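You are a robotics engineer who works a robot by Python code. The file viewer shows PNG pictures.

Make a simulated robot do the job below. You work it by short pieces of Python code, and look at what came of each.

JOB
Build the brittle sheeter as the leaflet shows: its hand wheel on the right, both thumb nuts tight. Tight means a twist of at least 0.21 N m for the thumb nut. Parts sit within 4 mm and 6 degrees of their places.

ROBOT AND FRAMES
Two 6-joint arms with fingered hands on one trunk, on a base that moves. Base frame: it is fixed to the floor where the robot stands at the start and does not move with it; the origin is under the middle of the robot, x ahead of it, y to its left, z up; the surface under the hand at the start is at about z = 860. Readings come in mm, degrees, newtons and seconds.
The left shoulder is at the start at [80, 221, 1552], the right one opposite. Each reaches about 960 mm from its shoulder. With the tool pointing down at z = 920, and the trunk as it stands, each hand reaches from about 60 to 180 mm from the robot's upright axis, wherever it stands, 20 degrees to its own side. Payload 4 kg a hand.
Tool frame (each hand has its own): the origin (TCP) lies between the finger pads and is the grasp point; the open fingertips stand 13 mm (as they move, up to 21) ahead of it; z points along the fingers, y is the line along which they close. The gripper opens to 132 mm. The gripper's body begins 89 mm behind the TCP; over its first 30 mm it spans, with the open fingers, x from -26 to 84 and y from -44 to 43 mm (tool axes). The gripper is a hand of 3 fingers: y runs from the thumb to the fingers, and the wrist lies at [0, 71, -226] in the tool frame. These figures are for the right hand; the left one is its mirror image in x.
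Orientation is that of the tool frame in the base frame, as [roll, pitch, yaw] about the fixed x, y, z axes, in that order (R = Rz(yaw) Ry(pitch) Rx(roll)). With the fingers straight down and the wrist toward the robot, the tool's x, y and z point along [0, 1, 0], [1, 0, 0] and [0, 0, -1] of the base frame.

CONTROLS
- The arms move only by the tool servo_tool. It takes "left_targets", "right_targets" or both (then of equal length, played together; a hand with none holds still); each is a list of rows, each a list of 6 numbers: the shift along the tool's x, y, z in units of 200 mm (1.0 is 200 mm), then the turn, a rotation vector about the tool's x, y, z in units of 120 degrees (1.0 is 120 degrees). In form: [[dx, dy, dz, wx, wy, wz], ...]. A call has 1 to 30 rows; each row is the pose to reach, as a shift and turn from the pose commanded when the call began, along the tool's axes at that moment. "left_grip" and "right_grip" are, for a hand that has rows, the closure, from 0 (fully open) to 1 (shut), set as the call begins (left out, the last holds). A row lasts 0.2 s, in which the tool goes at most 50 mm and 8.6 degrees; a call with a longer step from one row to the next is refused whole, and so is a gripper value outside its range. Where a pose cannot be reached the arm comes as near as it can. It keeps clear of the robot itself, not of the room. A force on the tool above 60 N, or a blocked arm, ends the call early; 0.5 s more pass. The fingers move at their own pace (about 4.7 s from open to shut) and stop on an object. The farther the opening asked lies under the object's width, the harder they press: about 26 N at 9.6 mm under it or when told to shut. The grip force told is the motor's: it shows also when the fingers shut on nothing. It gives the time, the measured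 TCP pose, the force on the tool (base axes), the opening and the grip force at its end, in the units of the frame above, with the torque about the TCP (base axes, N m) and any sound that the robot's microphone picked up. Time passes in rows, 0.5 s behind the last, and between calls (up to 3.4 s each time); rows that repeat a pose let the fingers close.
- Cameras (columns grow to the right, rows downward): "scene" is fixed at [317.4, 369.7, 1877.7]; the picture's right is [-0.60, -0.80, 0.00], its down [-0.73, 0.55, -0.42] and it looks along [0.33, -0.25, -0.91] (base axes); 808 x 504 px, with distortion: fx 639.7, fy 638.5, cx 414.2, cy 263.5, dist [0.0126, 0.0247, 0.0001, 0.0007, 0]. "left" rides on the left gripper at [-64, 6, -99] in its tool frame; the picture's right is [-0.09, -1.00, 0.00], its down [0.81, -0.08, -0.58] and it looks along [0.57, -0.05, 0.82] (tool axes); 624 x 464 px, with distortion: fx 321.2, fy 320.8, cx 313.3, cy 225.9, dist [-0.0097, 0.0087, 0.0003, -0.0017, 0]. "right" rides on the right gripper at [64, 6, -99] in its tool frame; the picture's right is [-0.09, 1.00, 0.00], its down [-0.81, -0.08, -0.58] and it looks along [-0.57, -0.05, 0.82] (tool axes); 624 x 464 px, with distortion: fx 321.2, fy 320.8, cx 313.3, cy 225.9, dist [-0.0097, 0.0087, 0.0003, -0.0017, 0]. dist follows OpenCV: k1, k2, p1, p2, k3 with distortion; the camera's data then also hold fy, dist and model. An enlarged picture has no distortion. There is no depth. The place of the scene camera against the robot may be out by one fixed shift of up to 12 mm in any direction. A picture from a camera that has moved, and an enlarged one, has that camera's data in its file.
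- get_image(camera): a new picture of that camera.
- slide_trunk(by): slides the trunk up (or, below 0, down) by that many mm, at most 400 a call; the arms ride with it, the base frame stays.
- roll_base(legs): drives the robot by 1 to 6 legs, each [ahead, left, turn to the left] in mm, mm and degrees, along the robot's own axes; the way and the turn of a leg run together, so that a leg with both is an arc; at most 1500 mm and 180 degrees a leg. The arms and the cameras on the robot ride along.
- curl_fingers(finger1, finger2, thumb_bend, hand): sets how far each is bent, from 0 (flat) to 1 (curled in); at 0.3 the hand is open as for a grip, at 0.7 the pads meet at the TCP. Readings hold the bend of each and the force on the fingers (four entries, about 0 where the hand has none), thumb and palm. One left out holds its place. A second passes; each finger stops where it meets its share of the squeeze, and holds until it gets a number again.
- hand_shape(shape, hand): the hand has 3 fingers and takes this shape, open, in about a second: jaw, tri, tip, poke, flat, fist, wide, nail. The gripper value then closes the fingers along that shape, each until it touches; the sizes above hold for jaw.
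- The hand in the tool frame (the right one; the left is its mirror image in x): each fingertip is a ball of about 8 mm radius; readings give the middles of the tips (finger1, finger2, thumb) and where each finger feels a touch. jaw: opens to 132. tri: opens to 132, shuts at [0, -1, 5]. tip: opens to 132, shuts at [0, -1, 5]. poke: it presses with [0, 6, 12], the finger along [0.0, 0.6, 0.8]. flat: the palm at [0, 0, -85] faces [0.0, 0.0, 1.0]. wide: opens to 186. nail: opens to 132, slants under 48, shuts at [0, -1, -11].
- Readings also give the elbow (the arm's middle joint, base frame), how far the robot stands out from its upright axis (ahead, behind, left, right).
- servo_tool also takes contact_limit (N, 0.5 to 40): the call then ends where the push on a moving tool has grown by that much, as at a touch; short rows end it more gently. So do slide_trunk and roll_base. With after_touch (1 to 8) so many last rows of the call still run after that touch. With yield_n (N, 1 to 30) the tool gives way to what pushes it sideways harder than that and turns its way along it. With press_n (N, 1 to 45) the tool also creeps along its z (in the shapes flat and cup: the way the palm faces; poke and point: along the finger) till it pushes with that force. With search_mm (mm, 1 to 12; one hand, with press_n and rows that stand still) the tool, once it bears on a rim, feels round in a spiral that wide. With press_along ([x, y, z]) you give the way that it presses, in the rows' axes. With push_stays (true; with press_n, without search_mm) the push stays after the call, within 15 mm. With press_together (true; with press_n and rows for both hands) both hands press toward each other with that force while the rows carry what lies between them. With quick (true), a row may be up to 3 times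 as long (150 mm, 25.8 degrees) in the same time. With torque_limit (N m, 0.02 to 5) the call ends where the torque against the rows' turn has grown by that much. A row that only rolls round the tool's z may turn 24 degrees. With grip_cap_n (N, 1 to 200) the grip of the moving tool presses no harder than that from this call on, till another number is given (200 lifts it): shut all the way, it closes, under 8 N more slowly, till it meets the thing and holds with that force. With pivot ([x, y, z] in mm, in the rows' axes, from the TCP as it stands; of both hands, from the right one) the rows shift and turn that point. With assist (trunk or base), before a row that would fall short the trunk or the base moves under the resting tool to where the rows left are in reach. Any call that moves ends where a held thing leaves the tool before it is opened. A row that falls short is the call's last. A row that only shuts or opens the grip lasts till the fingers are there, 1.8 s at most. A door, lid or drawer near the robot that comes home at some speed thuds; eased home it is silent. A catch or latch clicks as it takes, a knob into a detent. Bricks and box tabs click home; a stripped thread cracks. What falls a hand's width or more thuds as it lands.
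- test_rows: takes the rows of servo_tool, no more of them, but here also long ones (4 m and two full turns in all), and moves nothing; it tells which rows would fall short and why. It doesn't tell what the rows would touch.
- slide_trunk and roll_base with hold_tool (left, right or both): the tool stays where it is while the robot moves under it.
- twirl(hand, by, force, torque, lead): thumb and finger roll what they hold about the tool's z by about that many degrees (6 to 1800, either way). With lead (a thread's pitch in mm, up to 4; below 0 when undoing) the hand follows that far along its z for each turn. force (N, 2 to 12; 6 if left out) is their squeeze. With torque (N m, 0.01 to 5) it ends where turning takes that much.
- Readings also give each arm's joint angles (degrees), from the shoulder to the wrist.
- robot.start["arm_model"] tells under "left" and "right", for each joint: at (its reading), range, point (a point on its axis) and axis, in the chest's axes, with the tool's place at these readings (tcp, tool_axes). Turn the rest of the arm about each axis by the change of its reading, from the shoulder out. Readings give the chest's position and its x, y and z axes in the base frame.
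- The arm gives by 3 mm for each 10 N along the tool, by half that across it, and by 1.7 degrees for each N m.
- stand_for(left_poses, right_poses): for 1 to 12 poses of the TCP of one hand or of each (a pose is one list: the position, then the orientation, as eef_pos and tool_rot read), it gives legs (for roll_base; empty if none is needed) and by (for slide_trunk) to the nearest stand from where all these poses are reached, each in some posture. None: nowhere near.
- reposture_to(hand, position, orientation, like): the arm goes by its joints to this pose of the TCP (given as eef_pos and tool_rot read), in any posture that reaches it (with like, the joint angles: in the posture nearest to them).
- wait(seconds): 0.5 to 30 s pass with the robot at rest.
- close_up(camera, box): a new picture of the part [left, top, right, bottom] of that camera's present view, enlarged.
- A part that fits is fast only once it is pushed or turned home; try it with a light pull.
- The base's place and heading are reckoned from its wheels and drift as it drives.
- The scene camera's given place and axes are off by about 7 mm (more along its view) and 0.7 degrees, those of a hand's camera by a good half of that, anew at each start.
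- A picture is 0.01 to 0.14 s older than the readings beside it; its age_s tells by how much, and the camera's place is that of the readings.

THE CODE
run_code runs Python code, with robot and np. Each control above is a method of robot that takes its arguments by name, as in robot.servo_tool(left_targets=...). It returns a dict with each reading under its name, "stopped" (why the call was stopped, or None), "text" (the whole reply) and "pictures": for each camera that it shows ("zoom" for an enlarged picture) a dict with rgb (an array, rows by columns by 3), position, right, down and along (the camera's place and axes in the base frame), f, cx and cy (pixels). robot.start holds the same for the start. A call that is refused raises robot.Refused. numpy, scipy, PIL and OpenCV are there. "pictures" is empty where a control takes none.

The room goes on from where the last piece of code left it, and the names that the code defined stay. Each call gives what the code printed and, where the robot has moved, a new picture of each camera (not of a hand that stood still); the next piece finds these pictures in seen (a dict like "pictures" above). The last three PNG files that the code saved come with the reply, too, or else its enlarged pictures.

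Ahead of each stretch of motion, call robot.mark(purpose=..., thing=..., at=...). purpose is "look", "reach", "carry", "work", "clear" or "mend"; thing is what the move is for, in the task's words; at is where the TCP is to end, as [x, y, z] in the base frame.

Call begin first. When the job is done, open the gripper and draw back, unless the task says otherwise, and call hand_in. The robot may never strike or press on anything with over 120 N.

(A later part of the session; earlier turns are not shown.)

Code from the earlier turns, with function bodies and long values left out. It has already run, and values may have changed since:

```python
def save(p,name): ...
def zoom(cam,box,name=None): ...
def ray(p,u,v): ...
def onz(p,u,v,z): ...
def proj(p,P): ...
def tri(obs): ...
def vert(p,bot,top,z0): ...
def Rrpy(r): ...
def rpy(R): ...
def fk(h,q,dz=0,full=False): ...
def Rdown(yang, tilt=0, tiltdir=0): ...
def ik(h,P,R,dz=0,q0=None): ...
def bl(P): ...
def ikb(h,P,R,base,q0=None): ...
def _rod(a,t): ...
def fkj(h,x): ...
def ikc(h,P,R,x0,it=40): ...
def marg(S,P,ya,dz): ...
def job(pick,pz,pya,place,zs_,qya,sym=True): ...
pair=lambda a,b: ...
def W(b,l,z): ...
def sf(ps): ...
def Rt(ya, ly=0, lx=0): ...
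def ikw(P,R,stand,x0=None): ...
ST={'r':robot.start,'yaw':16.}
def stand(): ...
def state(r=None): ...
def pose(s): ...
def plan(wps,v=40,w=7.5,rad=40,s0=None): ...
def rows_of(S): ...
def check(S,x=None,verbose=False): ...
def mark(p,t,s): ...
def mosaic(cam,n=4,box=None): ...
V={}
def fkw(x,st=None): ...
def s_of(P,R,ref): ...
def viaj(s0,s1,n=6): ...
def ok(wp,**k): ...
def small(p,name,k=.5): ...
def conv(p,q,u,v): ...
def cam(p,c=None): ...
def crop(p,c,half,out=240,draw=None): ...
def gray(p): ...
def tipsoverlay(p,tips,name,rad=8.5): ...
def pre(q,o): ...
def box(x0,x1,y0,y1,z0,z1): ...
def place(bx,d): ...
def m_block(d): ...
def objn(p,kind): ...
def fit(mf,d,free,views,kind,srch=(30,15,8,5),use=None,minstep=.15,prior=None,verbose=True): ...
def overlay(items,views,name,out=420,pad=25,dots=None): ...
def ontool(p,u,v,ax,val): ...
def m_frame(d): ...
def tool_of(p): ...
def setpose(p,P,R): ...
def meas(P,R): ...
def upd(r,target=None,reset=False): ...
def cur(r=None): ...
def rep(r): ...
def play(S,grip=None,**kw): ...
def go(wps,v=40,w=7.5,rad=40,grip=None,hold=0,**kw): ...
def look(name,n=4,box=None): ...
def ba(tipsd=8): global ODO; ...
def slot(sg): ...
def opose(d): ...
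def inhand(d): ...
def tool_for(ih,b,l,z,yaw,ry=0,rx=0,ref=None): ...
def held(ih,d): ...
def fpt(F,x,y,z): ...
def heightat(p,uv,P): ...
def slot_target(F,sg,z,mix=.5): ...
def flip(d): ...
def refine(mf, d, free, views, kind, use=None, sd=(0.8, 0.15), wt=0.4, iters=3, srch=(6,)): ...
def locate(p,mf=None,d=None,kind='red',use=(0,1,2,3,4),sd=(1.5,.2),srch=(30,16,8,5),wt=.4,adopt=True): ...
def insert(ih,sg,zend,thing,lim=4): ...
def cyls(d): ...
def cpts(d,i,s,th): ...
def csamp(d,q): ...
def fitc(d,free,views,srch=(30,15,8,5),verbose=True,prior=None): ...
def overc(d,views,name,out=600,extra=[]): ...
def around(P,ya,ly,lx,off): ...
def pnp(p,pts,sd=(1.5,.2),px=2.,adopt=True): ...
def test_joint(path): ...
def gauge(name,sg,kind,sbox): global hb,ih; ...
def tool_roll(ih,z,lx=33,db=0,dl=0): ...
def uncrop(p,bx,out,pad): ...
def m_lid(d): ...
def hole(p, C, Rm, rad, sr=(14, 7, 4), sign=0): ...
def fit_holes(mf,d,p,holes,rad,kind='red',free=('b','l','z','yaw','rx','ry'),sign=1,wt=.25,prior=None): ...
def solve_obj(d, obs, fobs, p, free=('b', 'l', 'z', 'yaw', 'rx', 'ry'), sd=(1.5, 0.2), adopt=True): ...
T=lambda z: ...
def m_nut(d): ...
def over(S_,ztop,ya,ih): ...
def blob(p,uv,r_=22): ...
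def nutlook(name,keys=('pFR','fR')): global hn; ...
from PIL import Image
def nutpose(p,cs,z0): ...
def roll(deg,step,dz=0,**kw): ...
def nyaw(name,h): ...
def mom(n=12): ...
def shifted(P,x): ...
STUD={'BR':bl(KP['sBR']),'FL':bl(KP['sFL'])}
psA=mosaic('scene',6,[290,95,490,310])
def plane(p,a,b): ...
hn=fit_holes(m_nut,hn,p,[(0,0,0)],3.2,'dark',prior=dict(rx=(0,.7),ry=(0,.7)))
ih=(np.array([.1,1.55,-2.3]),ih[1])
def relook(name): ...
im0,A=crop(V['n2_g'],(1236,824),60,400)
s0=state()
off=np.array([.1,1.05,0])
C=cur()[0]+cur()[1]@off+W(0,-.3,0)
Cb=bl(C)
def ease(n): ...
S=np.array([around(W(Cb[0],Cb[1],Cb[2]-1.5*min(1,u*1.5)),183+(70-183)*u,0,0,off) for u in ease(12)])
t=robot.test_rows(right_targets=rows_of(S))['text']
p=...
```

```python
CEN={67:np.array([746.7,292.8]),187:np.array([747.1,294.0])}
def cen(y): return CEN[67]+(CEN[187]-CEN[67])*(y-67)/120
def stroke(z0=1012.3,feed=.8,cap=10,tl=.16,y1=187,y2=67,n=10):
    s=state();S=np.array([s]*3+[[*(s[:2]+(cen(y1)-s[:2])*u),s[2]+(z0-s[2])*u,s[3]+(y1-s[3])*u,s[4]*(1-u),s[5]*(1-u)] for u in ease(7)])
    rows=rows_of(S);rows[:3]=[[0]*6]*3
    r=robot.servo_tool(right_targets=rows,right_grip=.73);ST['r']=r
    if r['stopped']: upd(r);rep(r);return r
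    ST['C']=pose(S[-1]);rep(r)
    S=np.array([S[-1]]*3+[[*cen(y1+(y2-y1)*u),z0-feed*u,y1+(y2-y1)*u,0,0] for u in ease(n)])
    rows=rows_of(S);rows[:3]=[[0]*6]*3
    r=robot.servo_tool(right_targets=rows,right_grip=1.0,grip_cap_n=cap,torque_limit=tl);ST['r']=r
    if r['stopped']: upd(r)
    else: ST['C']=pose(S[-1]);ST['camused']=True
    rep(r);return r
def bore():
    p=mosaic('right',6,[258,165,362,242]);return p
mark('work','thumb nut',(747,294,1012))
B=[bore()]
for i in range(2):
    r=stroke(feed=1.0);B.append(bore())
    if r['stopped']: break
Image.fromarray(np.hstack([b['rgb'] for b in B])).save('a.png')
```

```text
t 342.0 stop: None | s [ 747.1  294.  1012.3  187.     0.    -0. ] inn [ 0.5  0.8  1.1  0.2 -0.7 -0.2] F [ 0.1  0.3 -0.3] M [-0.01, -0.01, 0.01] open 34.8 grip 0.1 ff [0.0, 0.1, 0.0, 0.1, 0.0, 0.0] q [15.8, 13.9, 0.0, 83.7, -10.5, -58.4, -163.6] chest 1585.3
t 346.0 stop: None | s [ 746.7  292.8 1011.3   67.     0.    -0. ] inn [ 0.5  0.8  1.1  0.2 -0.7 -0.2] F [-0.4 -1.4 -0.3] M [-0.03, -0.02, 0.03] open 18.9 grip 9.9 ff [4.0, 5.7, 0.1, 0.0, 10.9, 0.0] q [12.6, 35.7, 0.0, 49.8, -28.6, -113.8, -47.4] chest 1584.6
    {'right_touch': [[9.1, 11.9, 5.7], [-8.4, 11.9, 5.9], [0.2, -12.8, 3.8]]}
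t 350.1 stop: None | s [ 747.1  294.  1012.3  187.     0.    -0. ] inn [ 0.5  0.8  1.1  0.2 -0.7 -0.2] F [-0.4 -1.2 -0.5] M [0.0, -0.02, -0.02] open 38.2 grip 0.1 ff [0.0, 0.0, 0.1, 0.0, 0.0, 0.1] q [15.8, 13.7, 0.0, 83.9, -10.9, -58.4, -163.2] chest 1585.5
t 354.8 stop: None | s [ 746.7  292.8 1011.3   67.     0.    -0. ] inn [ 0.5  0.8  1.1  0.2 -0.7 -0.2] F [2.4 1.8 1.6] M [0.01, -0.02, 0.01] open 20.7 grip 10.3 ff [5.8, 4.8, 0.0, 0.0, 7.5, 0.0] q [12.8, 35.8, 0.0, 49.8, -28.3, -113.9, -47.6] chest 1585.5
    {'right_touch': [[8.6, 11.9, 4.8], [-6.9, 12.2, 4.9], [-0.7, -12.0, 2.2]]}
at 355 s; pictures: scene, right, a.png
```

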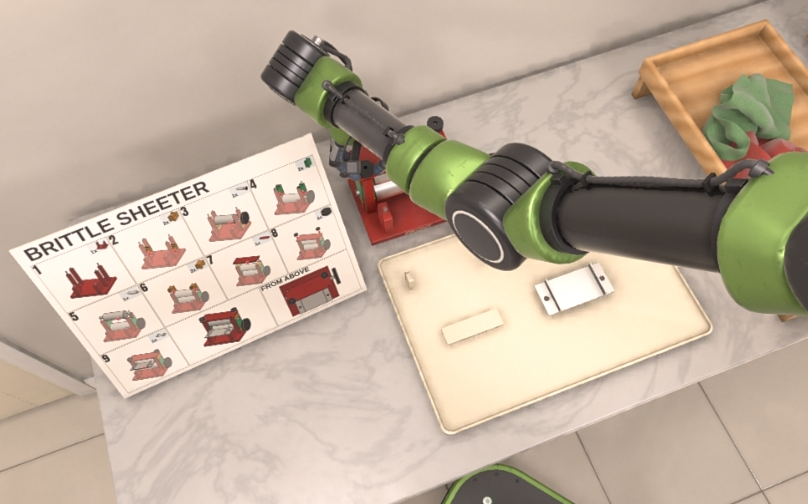

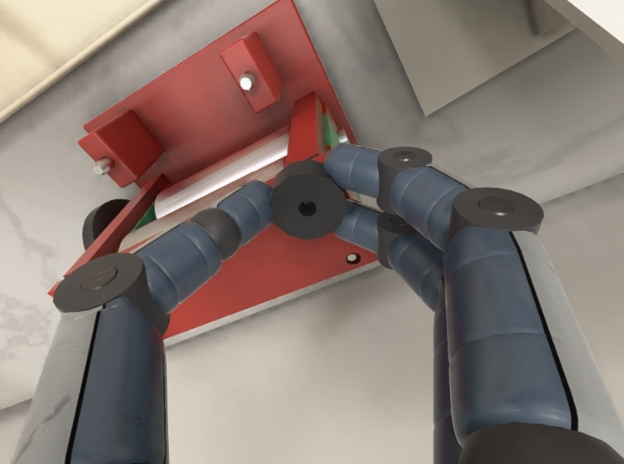

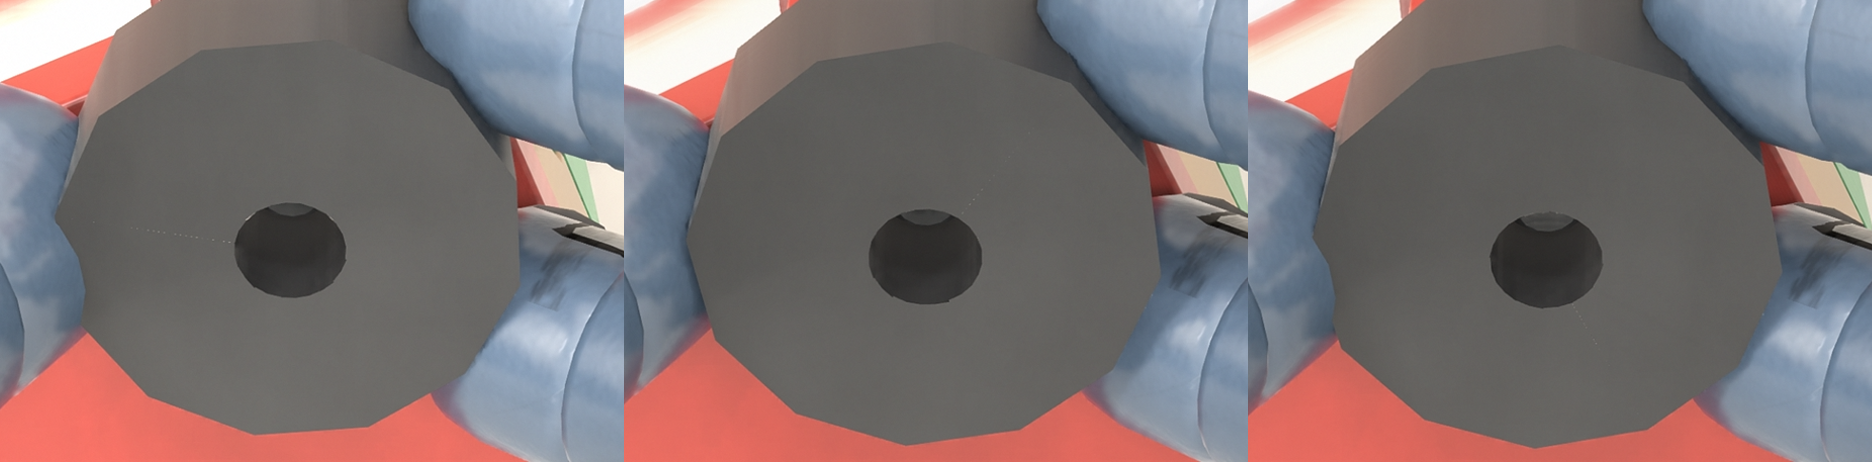

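```python
B=[]
for i in range(8):
    r=stroke(z0=1012.2,feed=.4,cap=10 if i<6 else 16);B.append(bore())
    if r['stopped'] or r['right_moment'][2]>.07 or np.linalg.norm(r['right_ft_force'])>6: break
print(len(B))
Image.fromarray(np.hstack([b['rgb'][140:370,190:420] for b in B])).save('a.png')
ps1=mosaic('scene',6,[290,95,490,310]);Image.fromarray((psA['rgb']//2+ps1['rgb']//2)).save('b.png')
```

```text
t 358.2 stop: None | s [ 747.1  294.  1012.2  187.     0.    -0. ] inn [ 0.5  0.8  1.1  0.2 -0.7 -0.2] F [-0.1 -0.   0.5] M [0.0, -0.03, 0.01] open 36.7 grip 0.1 ff [0.0, 0.0, 0.0, 0.0, 0.0, 0.1] q [15.8, 13.8, 0.0, 83.8, -10.9, -58.2, -163.2] chest 1585.4
t 362.4 stop: None | s [ 746.7  292.8 1011.8   67.     0.    -0. ] inn [ 0.5  0.8  1.1  0.2 -0.7 -0.2] F [-1.8  0.9  0.8] M [0.01, 0.0, 0.06] open 20.1 grip 7.2 ff [4.2, 3.6, 0.0, 0.0, 6.7, 0.0] q [12.6, 35.8, 0.0, 49.7, -28.5, -113.7, -47.5] chest 1585.2
    {'right_touch': [[8.3, 10.9, 5.1], [-7.6, 9.4, 4.5], [2.0, -14.1, 3.7]]}
t 365.9 stop: None | s [ 747.1  294.  1012.2  187.     0.    -0. ] inn [ 0.5  0.8  1.1  0.2 -0.7 -0.2] F [-0.1  1.2 -0.1] M [0.0, 0.0, 0.01] open 35.1 grip 0.1 ff [0.0, 0.0, 0.1, 0.0, 0.0, 0.0] q [15.9, 13.6, 0.0, 84.1, -10.4, -58.4, -163.8] chest 1585.0
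t 370.1 stop: None | s [ 746.7  292.8 1011.8   67.     0.    -0. ] inn [ 0.5  0.8  1.1  0.2 -0.7 -0.2] F [ 0.8  3.  -0.8] M [0.02, -0.02, 0.01] open 19.3 grip 10.3 ff [5.6, 6.0, 0.1, 0.0, 7.2, 0.0] q [12.6, 35.4, 0.0, 50.5, -28.4, -114.1, -47.4] chest 1585.2
    {'right_touch': [[8.9, 10.4, 4.7], [-9.0, 10.7, 5.1], [-2.1, -13.2, 4.0]]}
t 373.6 stop: None | s [ 747.1  294.  1012.2  187.     0.    -0. ] inn [ 0.5  0.8  1.1  0.2 -0.7 -0.2] F [-0.5  0.4 -0.1] M [0.01, 0.0, 0.01] open 36.9 grip 0.0 ff [0.0, 0.1, 0.0, 0.0, 0.1, 0.0] q [15.8, 13.7, 0.0, 84.0, -10.5, -58.3, -163.6] chest 1585.3
t 377.8 stop: None | s [ 746.7  292.8 1011.8   67.     0.    -0. ] inn [ 0.5  0.8  1.1  0.2 -0.7 -0.2] F [ 1.6  0.7 -0.1] M [0.02, 0.0, 0.0] open 18.7 grip 10.0 ff [4.7, 4.2, 0.1, 0.0, 6.9, 0.0] q [12.6, 35.7, 0.0, 49.8, -28.6, -113.9, -47.7] chest 1585.9
    {'right_touch': [[7.7, 11.4, 4.5], [-6.5, 10.9, 4.6], [0.2, -11.5, 3.6]]}
t 381.3 stop: None | s [ 747.1  294.  1012.2  187.     0.    -0. ] inn [ 0.5  0.8  1.1  0.2 -0.7 -0.2] F [-0.5 -0.3  0.5] M [0.02, -0.03, 0.01] open 35.8 grip 0.0 ff [0.0, 0.1, 0.0, 0.1, 0.0, 0.0] q [15.7, 13.6, 0.0, 84.4, -10.6, -58.6, -163.6] chest 1585.9
t 385.2 stop: None | s [ 746.7  292.8 1011.8   67.     0.    -0. ] inn [ 0.5  0.8  1.1  0.2 -0.7 -0.2] F [1.7 1.9 2.4] M [0.0, -0.03, 0.04] open 20.5 grip 9.9 ff [5.7, 5.6, 0.0, 0.0, 8.3, 0.1] q [12.7, 35.9, 0.0, 49.7, -28.6, -114.1, -47.6] chest 1585.8
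    {'right_touch': [[9.5, 10.6, 5.2], [-8.7, 9.3, 4.9], [2.1, -13.4, 2.6]]}
t 388.7 stop: None | s [ 747.1  294.  1012.2  187.     0.    -0. ] inn [ 0.5  0.8  1.1  0.2 -0.7 -0.2] F [-0.1  0.1  0.5] M [-0.01, 0.0, -0.03] open 36.4 grip 0.1 ff [0.0, 0.1, 0.0, 0.0, 0.0, 0.0] q [15.7, 13.9, 0.0, 83.8, -10.8, -58.7, -163.4] chest 1585.8
t 392.6 stop: None | s [ 746.7  292.8 1011.8   67.     0.    -0. ] inn [ 0.5  0.8  1.1  0.2 -0.7 -0.2] F [3.6 1.3 0.9] M [0.03, -0.07, -0.02] open 20.5 grip 10.0 ff [5.6, 6.1, 0.0, 0.0, 8.0, 0.0] q [12.6, 35.3, 0.0, 50.8, -28.5, -114.1, -47.6] chest 1585.8
    {'right_touch': [[8.3, 11.4, 5.2], [-6.8, 13.3, 4.9], [-1.0, -12.1, 2.2]]}
t 396.9 stop: None | s [ 747.1  294.  1012.2  187.     0.    -0. ] inn [ 0.5  0.8  1.1  0.2 -0.7 -0.2] F [-0.1  0.3  0.7] M [0.0, 0.01, -0.01] open 35.8 grip 0.0 ff [0.1, 0.0, 0.0, 0.0, 0.1, 0.1] q [15.6, 13.9, 0.0, 83.8, -10.9, -58.5, -163.3] chest 1585.0
t 401.1 stop: None | s [ 746.7  292.8 1011.8   67.     0.    -0. ] inn [ 0.5  0.8  1.1  0.2 -0.7 -0.2] F [ 1.9 -0.4  0.7] M [0.02, 0.0, -0.01] open 20.3 grip 9.6 ff [5.0, 4.5, 0.0, 0.1, 8.4, 0.0] q [12.7, 36.0, 0.0, 49.4, -28.4, -113.8, -47.7] chest 1586.7
    {'right_touch': [[8.4, 11.6, 4.8], [-7.5, 10.1, 4.7], [1.0, -12.1, 3.1]]}
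t 404.6 stop: None | s [ 747.1  294.  1012.2  187.     0.    -0. ] inn [ 0.5  0.8  1.1  0.2 -0.7 -0.2] F [-0.4 -0.4  0.7] M [0.0, -0.02, 0.04] open 36.2 grip 0.1 ff [0.0, 0.1, 0.0, 0.0, 0.1, 0.1] q [15.6, 13.9, 0.0, 83.7, -10.9, -58.5, -163.2] chest 1586.7
t 408.9 stop: None | s [ 746.7  292.8 1011.8   67.     0.    -0. ] inn [ 0.5  0.8  1.1  0.2 -0.7 -0.2] F [3.9 1.8 0.5] M [0.01, -0.05, 0.06] open 20.6 grip 15.6 ff [8.7, 7.9, 0.0, 0.0, 13.4, 0.0] q [12.7, 36.0, 0.0, 49.4, -28.5, -113.9, -47.4] chest 1585.3
    {'right_touch': [[9.6, 10.7, 4.6], [-9.3, 10.2, 5.5], [1.3, -13.4, 3.1]]}
t 412.8 stop: None | s [ 747.1  294.  1012.2  187.     0.    -0. ] inn [ 0.5  0.8  1.1  0.2 -0.7 -0.2] F [-0.1  1.   0. ] M [0.01, 0.02, -0.03] open 36.0 grip 0.1 ff [0.1, 0.1, 0.0, 0.0, 0.0, 0.0] q [15.7, 14.0, 0.0, 83.7, -10.6, -58.6, -163.4] chest 1584.1
t 416.8 stop: None | s [ 746.7  292.8 1011.8   67.     0.    -0. ] inn [ 0.5  0.8  1.1  0.2 -0.7 -0.2] F [ 3.5 -3.5  1.5] M [0.01, -0.01, 0.04] open 19.5 grip 15.5 ff [8.6, 7.1, 0.1, 0.1, 15.0, 0.1] q [12.6, 35.6, 0.0, 50.0, -28.6, -114.0, -47.5] chest 1585.5
    {'right_touch': [[7.8, 11.7, 4.6], [-6.4, 12.7, 4.1], [-0.7, -11.9, 4.2]]}
8
at 417 s; pictures: scene, a.png, b.png
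```

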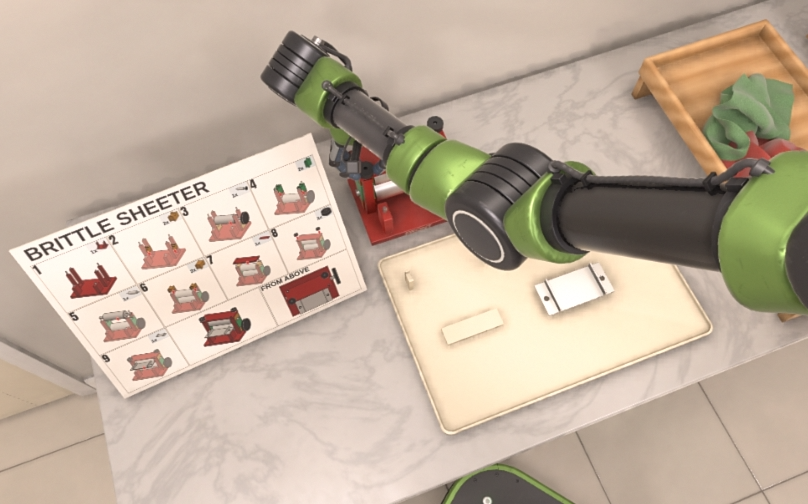

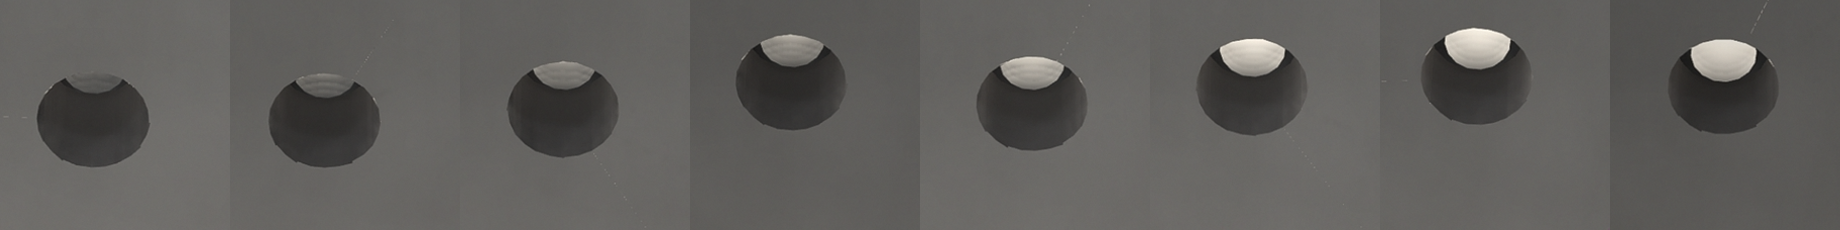

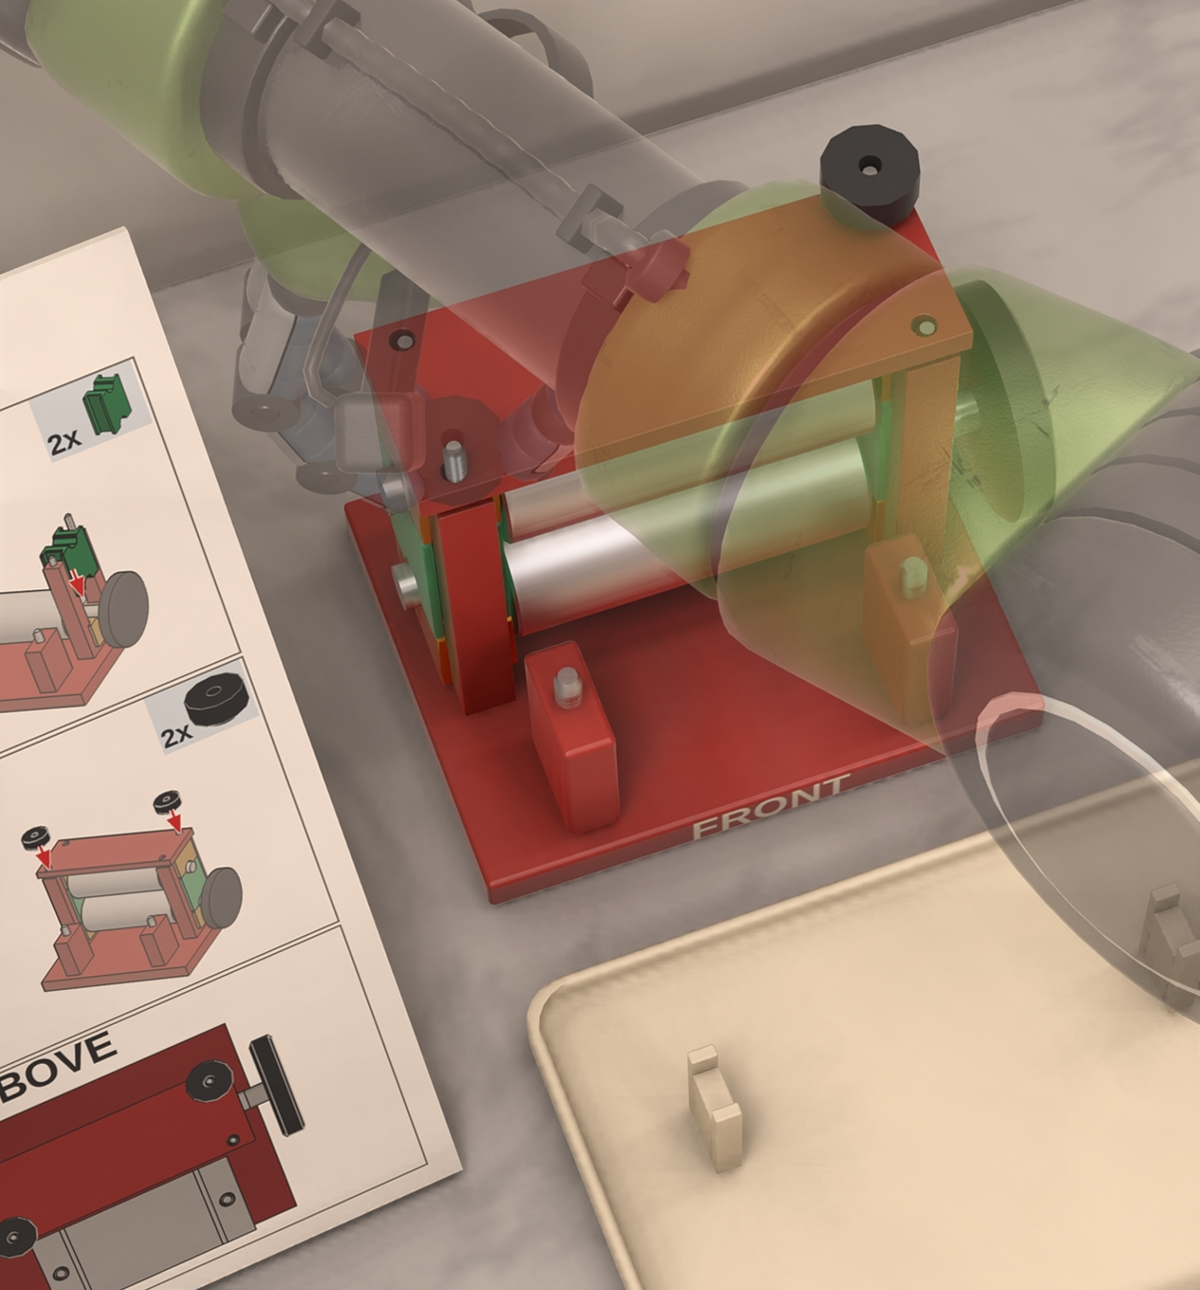

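```python
for k in CEN: CEN[k]=CEN[k]+[.6,-.1]
r=stroke(z0=1012.0,feed=.3,cap=17,tl=.28,n=25);B.append(bore())
Image.fromarray(np.hstack([b['rgb'] for b in B[-2:]])).save('a.png')
ps1=mosaic('scene',6,[290,95,490,310]);Image.fromarray((psA['rgb']//2+ps1['rgb']//2)).save('b.png')
```

```text
t 420.7 stop: None | s [ 747.7  293.9 1012.   187.     0.    -0. ] inn [ 0.5  0.8  1.1  0.2 -0.7 -0.2] F [ 0.9 -0.7  0.2] M [0.0, -0.01, -0.01] open 37.4 grip 0.1 ff [0.0, 0.0, 0.0, 0.1, 0.0, 0.0] q [15.8, 14.0, 0.0, 83.5, -10.6, -58.4, -163.7] chest 1586.1
t 427.8 stop: None | s [ 747.3  292.7 1011.7   67.     0.    -0. ] inn [ 0.5  0.8  1.1  0.2 -0.7 -0.2] F [-1.7 -2.8 -0.9] M [0.01, -0.01, 0.12] open 20.6 grip 17.1 ff [9.1, 5.7, 0.0, 0.1, 17.3, 0.1] q [12.6, 35.8, 0.0, 49.5, -28.6, -113.7, -47.4] chest 1586.1
    {'right_touch': [[8.4, 12.8, 5.0], [-8.4, 10.9, 3.6], [1.3, -12.1, 3.2]]}
at 428 s; pictures: scene, a.png, b.png
```

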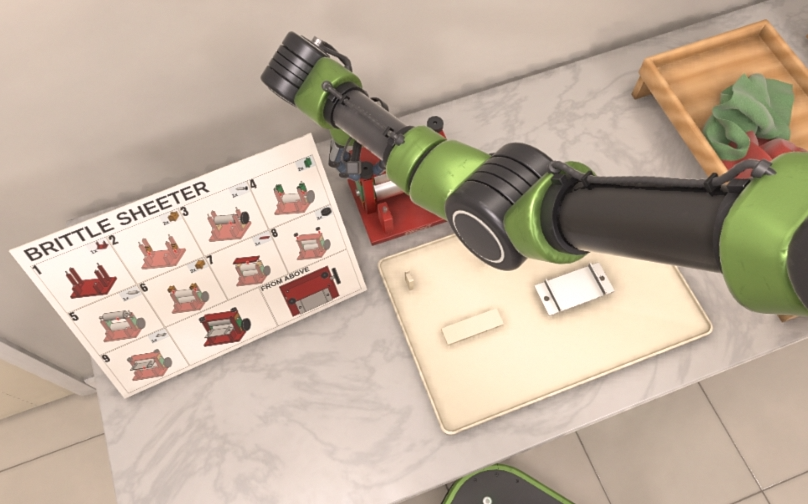

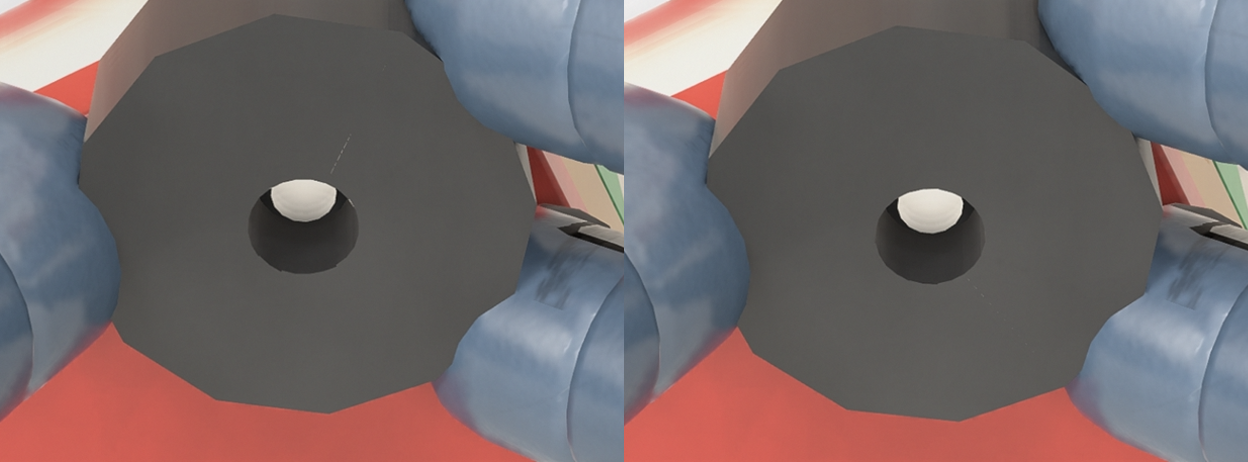

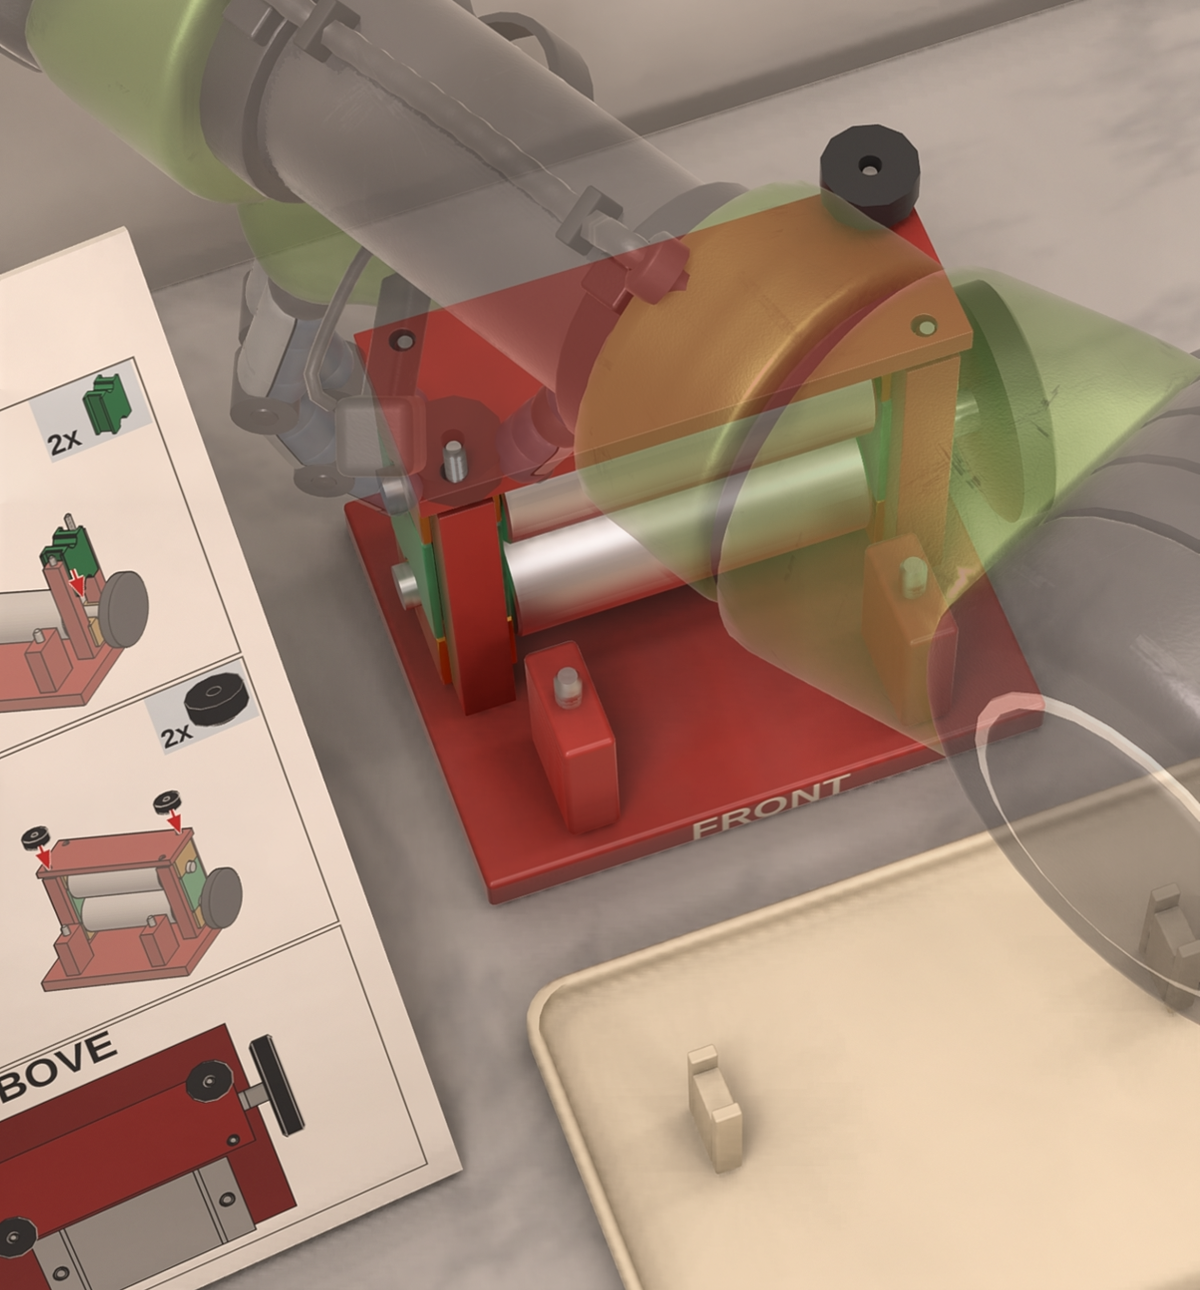

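```python
for k in CEN: CEN[k]=CEN[k]+[-.2,-.1]
r=stroke(z0=1011.7,feed=.2,cap=17,tl=.33,n=27,y2=103);B.append(bore())
Image.fromarray(np.hstack([b['rgb'] for b in B[-2:]])).save('a.png')
ps1=mosaic('scene',6,[290,95,490,310]);Image.fromarray((psA['rgb']//2+ps1['rgb']//2)).save('b.png');print(r['text'][-200:])
```

```text
t 431.2 stop: None | s [ 747.5  293.8 1011.7  187.     0.    -0. ] inn [ 0.5  0.8  1.1  0.2 -0.7 -0.2] F [ 0.2 -0.3  0.5] M [-0.01, -0.01, 0.0] open 36.9 grip 0.1 ff [0.1, 0.0, 0.0, 0.0, 0.1, 0.1] q [15.8, 13.8, 0.0, 83.7, -10.6, -58.2, -163.5] chest 1586.1
t 438.7 stop: None | s [ 747.22  292.96 1011.5   103.      0.     -0.  ] inn [ 0.5  0.8  1.1  0.2 -0.7 -0.2] F [ 0.  -2.6  0.1] M [-0.03, 0.02, 0.23] open 19.9 grip 17.0 ff [11.3, 6.1, 0.0, 0.1, 14.9, 0.1] q [10.4, 27.9, 0.0, 62.8, -39.2, -98.7, -79.9] chest 1585.8
    {'right_touch': [[9.2, 10.3, 4.7], [-6.8, 10.8, 4.6], [0.6, -12.5, 2.8]]}
 y, heading: [99.8, 219.0, 21.4]
stands out: [769.0, 290.0, 465.0, 447.0]
chest position: [108.0, 223.3, 1585.8]
chest axes: [[0.9326, 0.361, -0.0029], [-0.361, 0.9326, 0.0002], [0.0028, 0.0009, 1.0]]
at 439 s; pictures: scene, right, a.png, b.png
```

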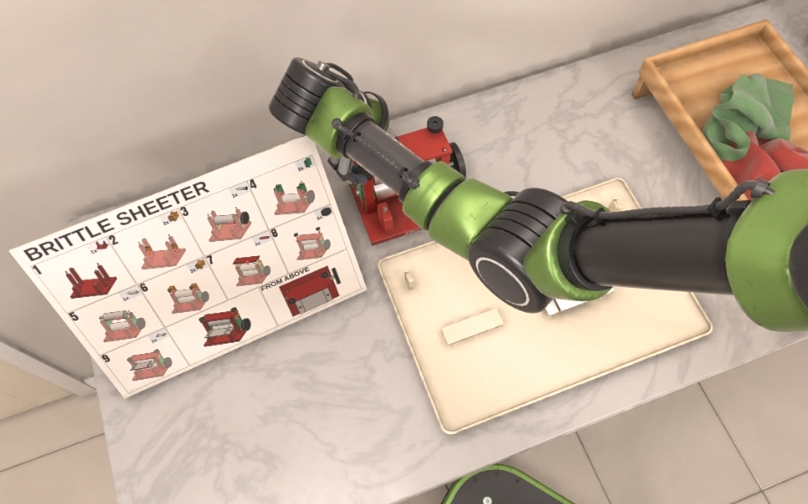

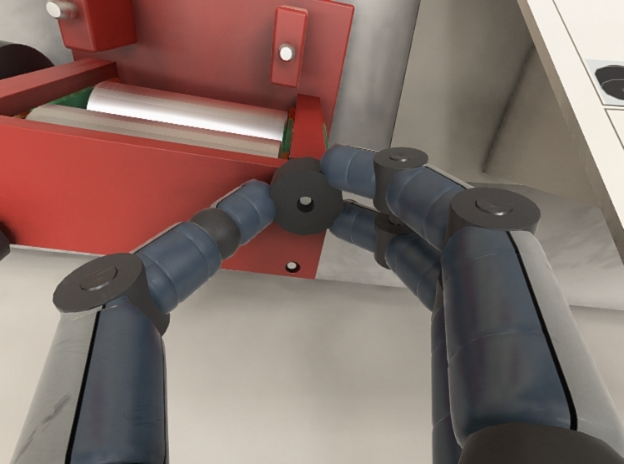

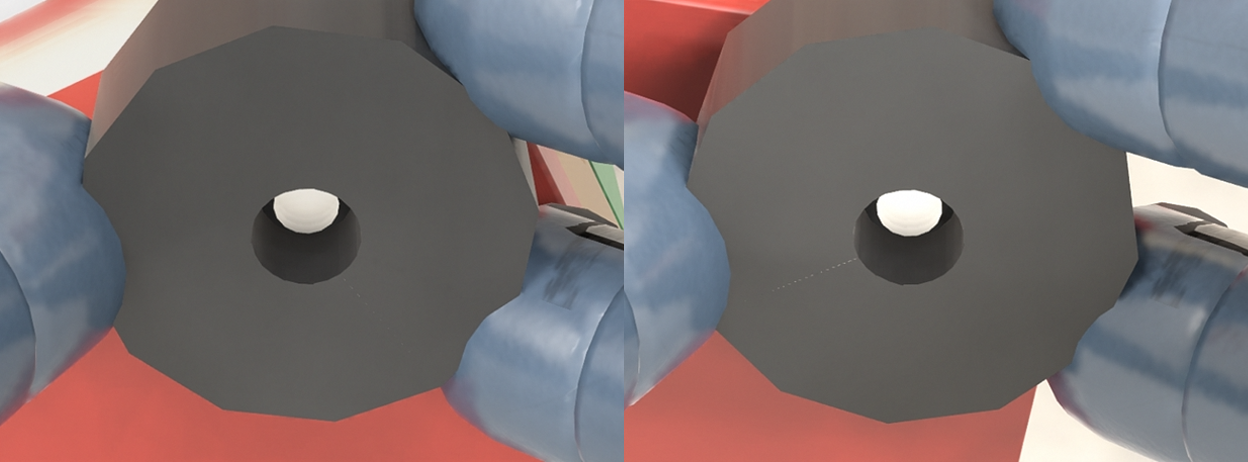

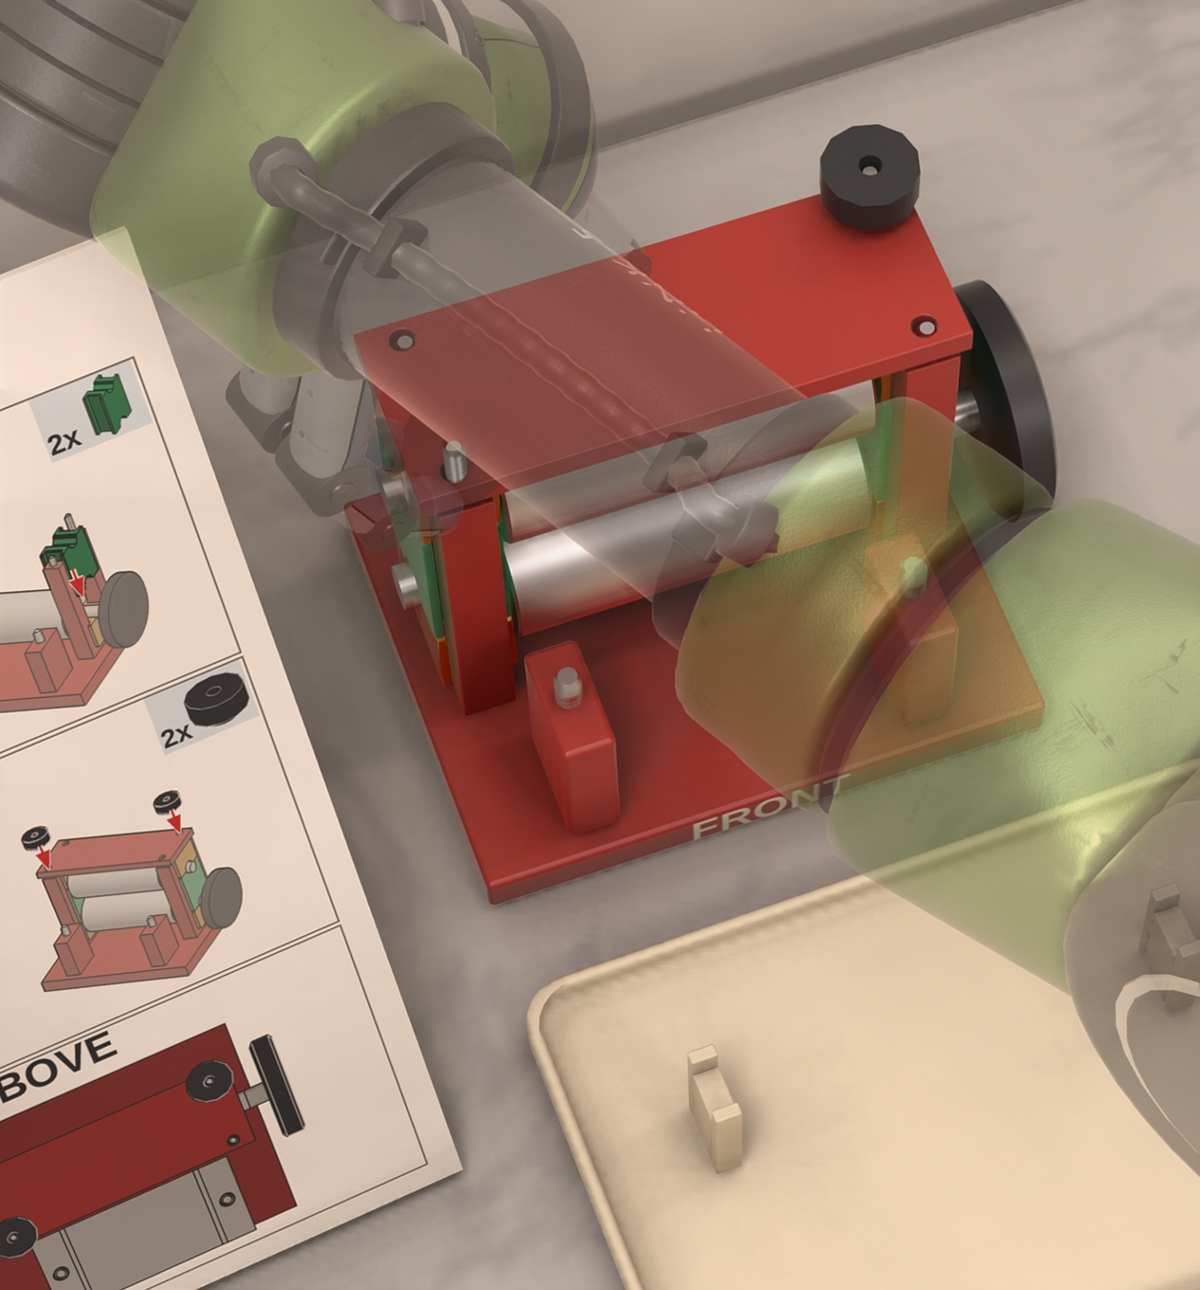

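```python
r=roll(31,2.0,torque_limit=.11);B.append(bore())
Image.fromarray(np.hstack([b['rgb'] for b in B[-2:]])).save('a.png')
ps1=mosaic('scene',6,[290,95,490,310]);Image.fromarray((psA['rgb']//2+ps1['rgb']//2)).save('b.png')
pl=mosaic('scene',6,[105,255,365,400]);Image.fromarray(pl['rgb']).save('c.png')
```

```text
t 442.4 stop: None | s [ 747.2   293.15 1011.27   72.08   -0.02    0.  ] inn [-0.2  1.6 -1.9 -0.  -0.2 -0.6] F [-2.3 -0.7  0.1] M [-0.02, -0.01, 0.24] open 20.8 grip 17.4 ff [12.6, 6.3, 0.0, 0.1, 14.5, 0.2] q [12.1, 34.8, 0.0, 51.3, -30.9, -112.0, -52.7] chest 1585.9
    {'right_touch': [[8.3, 10.1, 4.3], [-7.5, 10.7, 5.0], [-0.4, -12.8, 2.2]]}
at 442 s; pictures: scene, right, a.png, b.png, c.png
```

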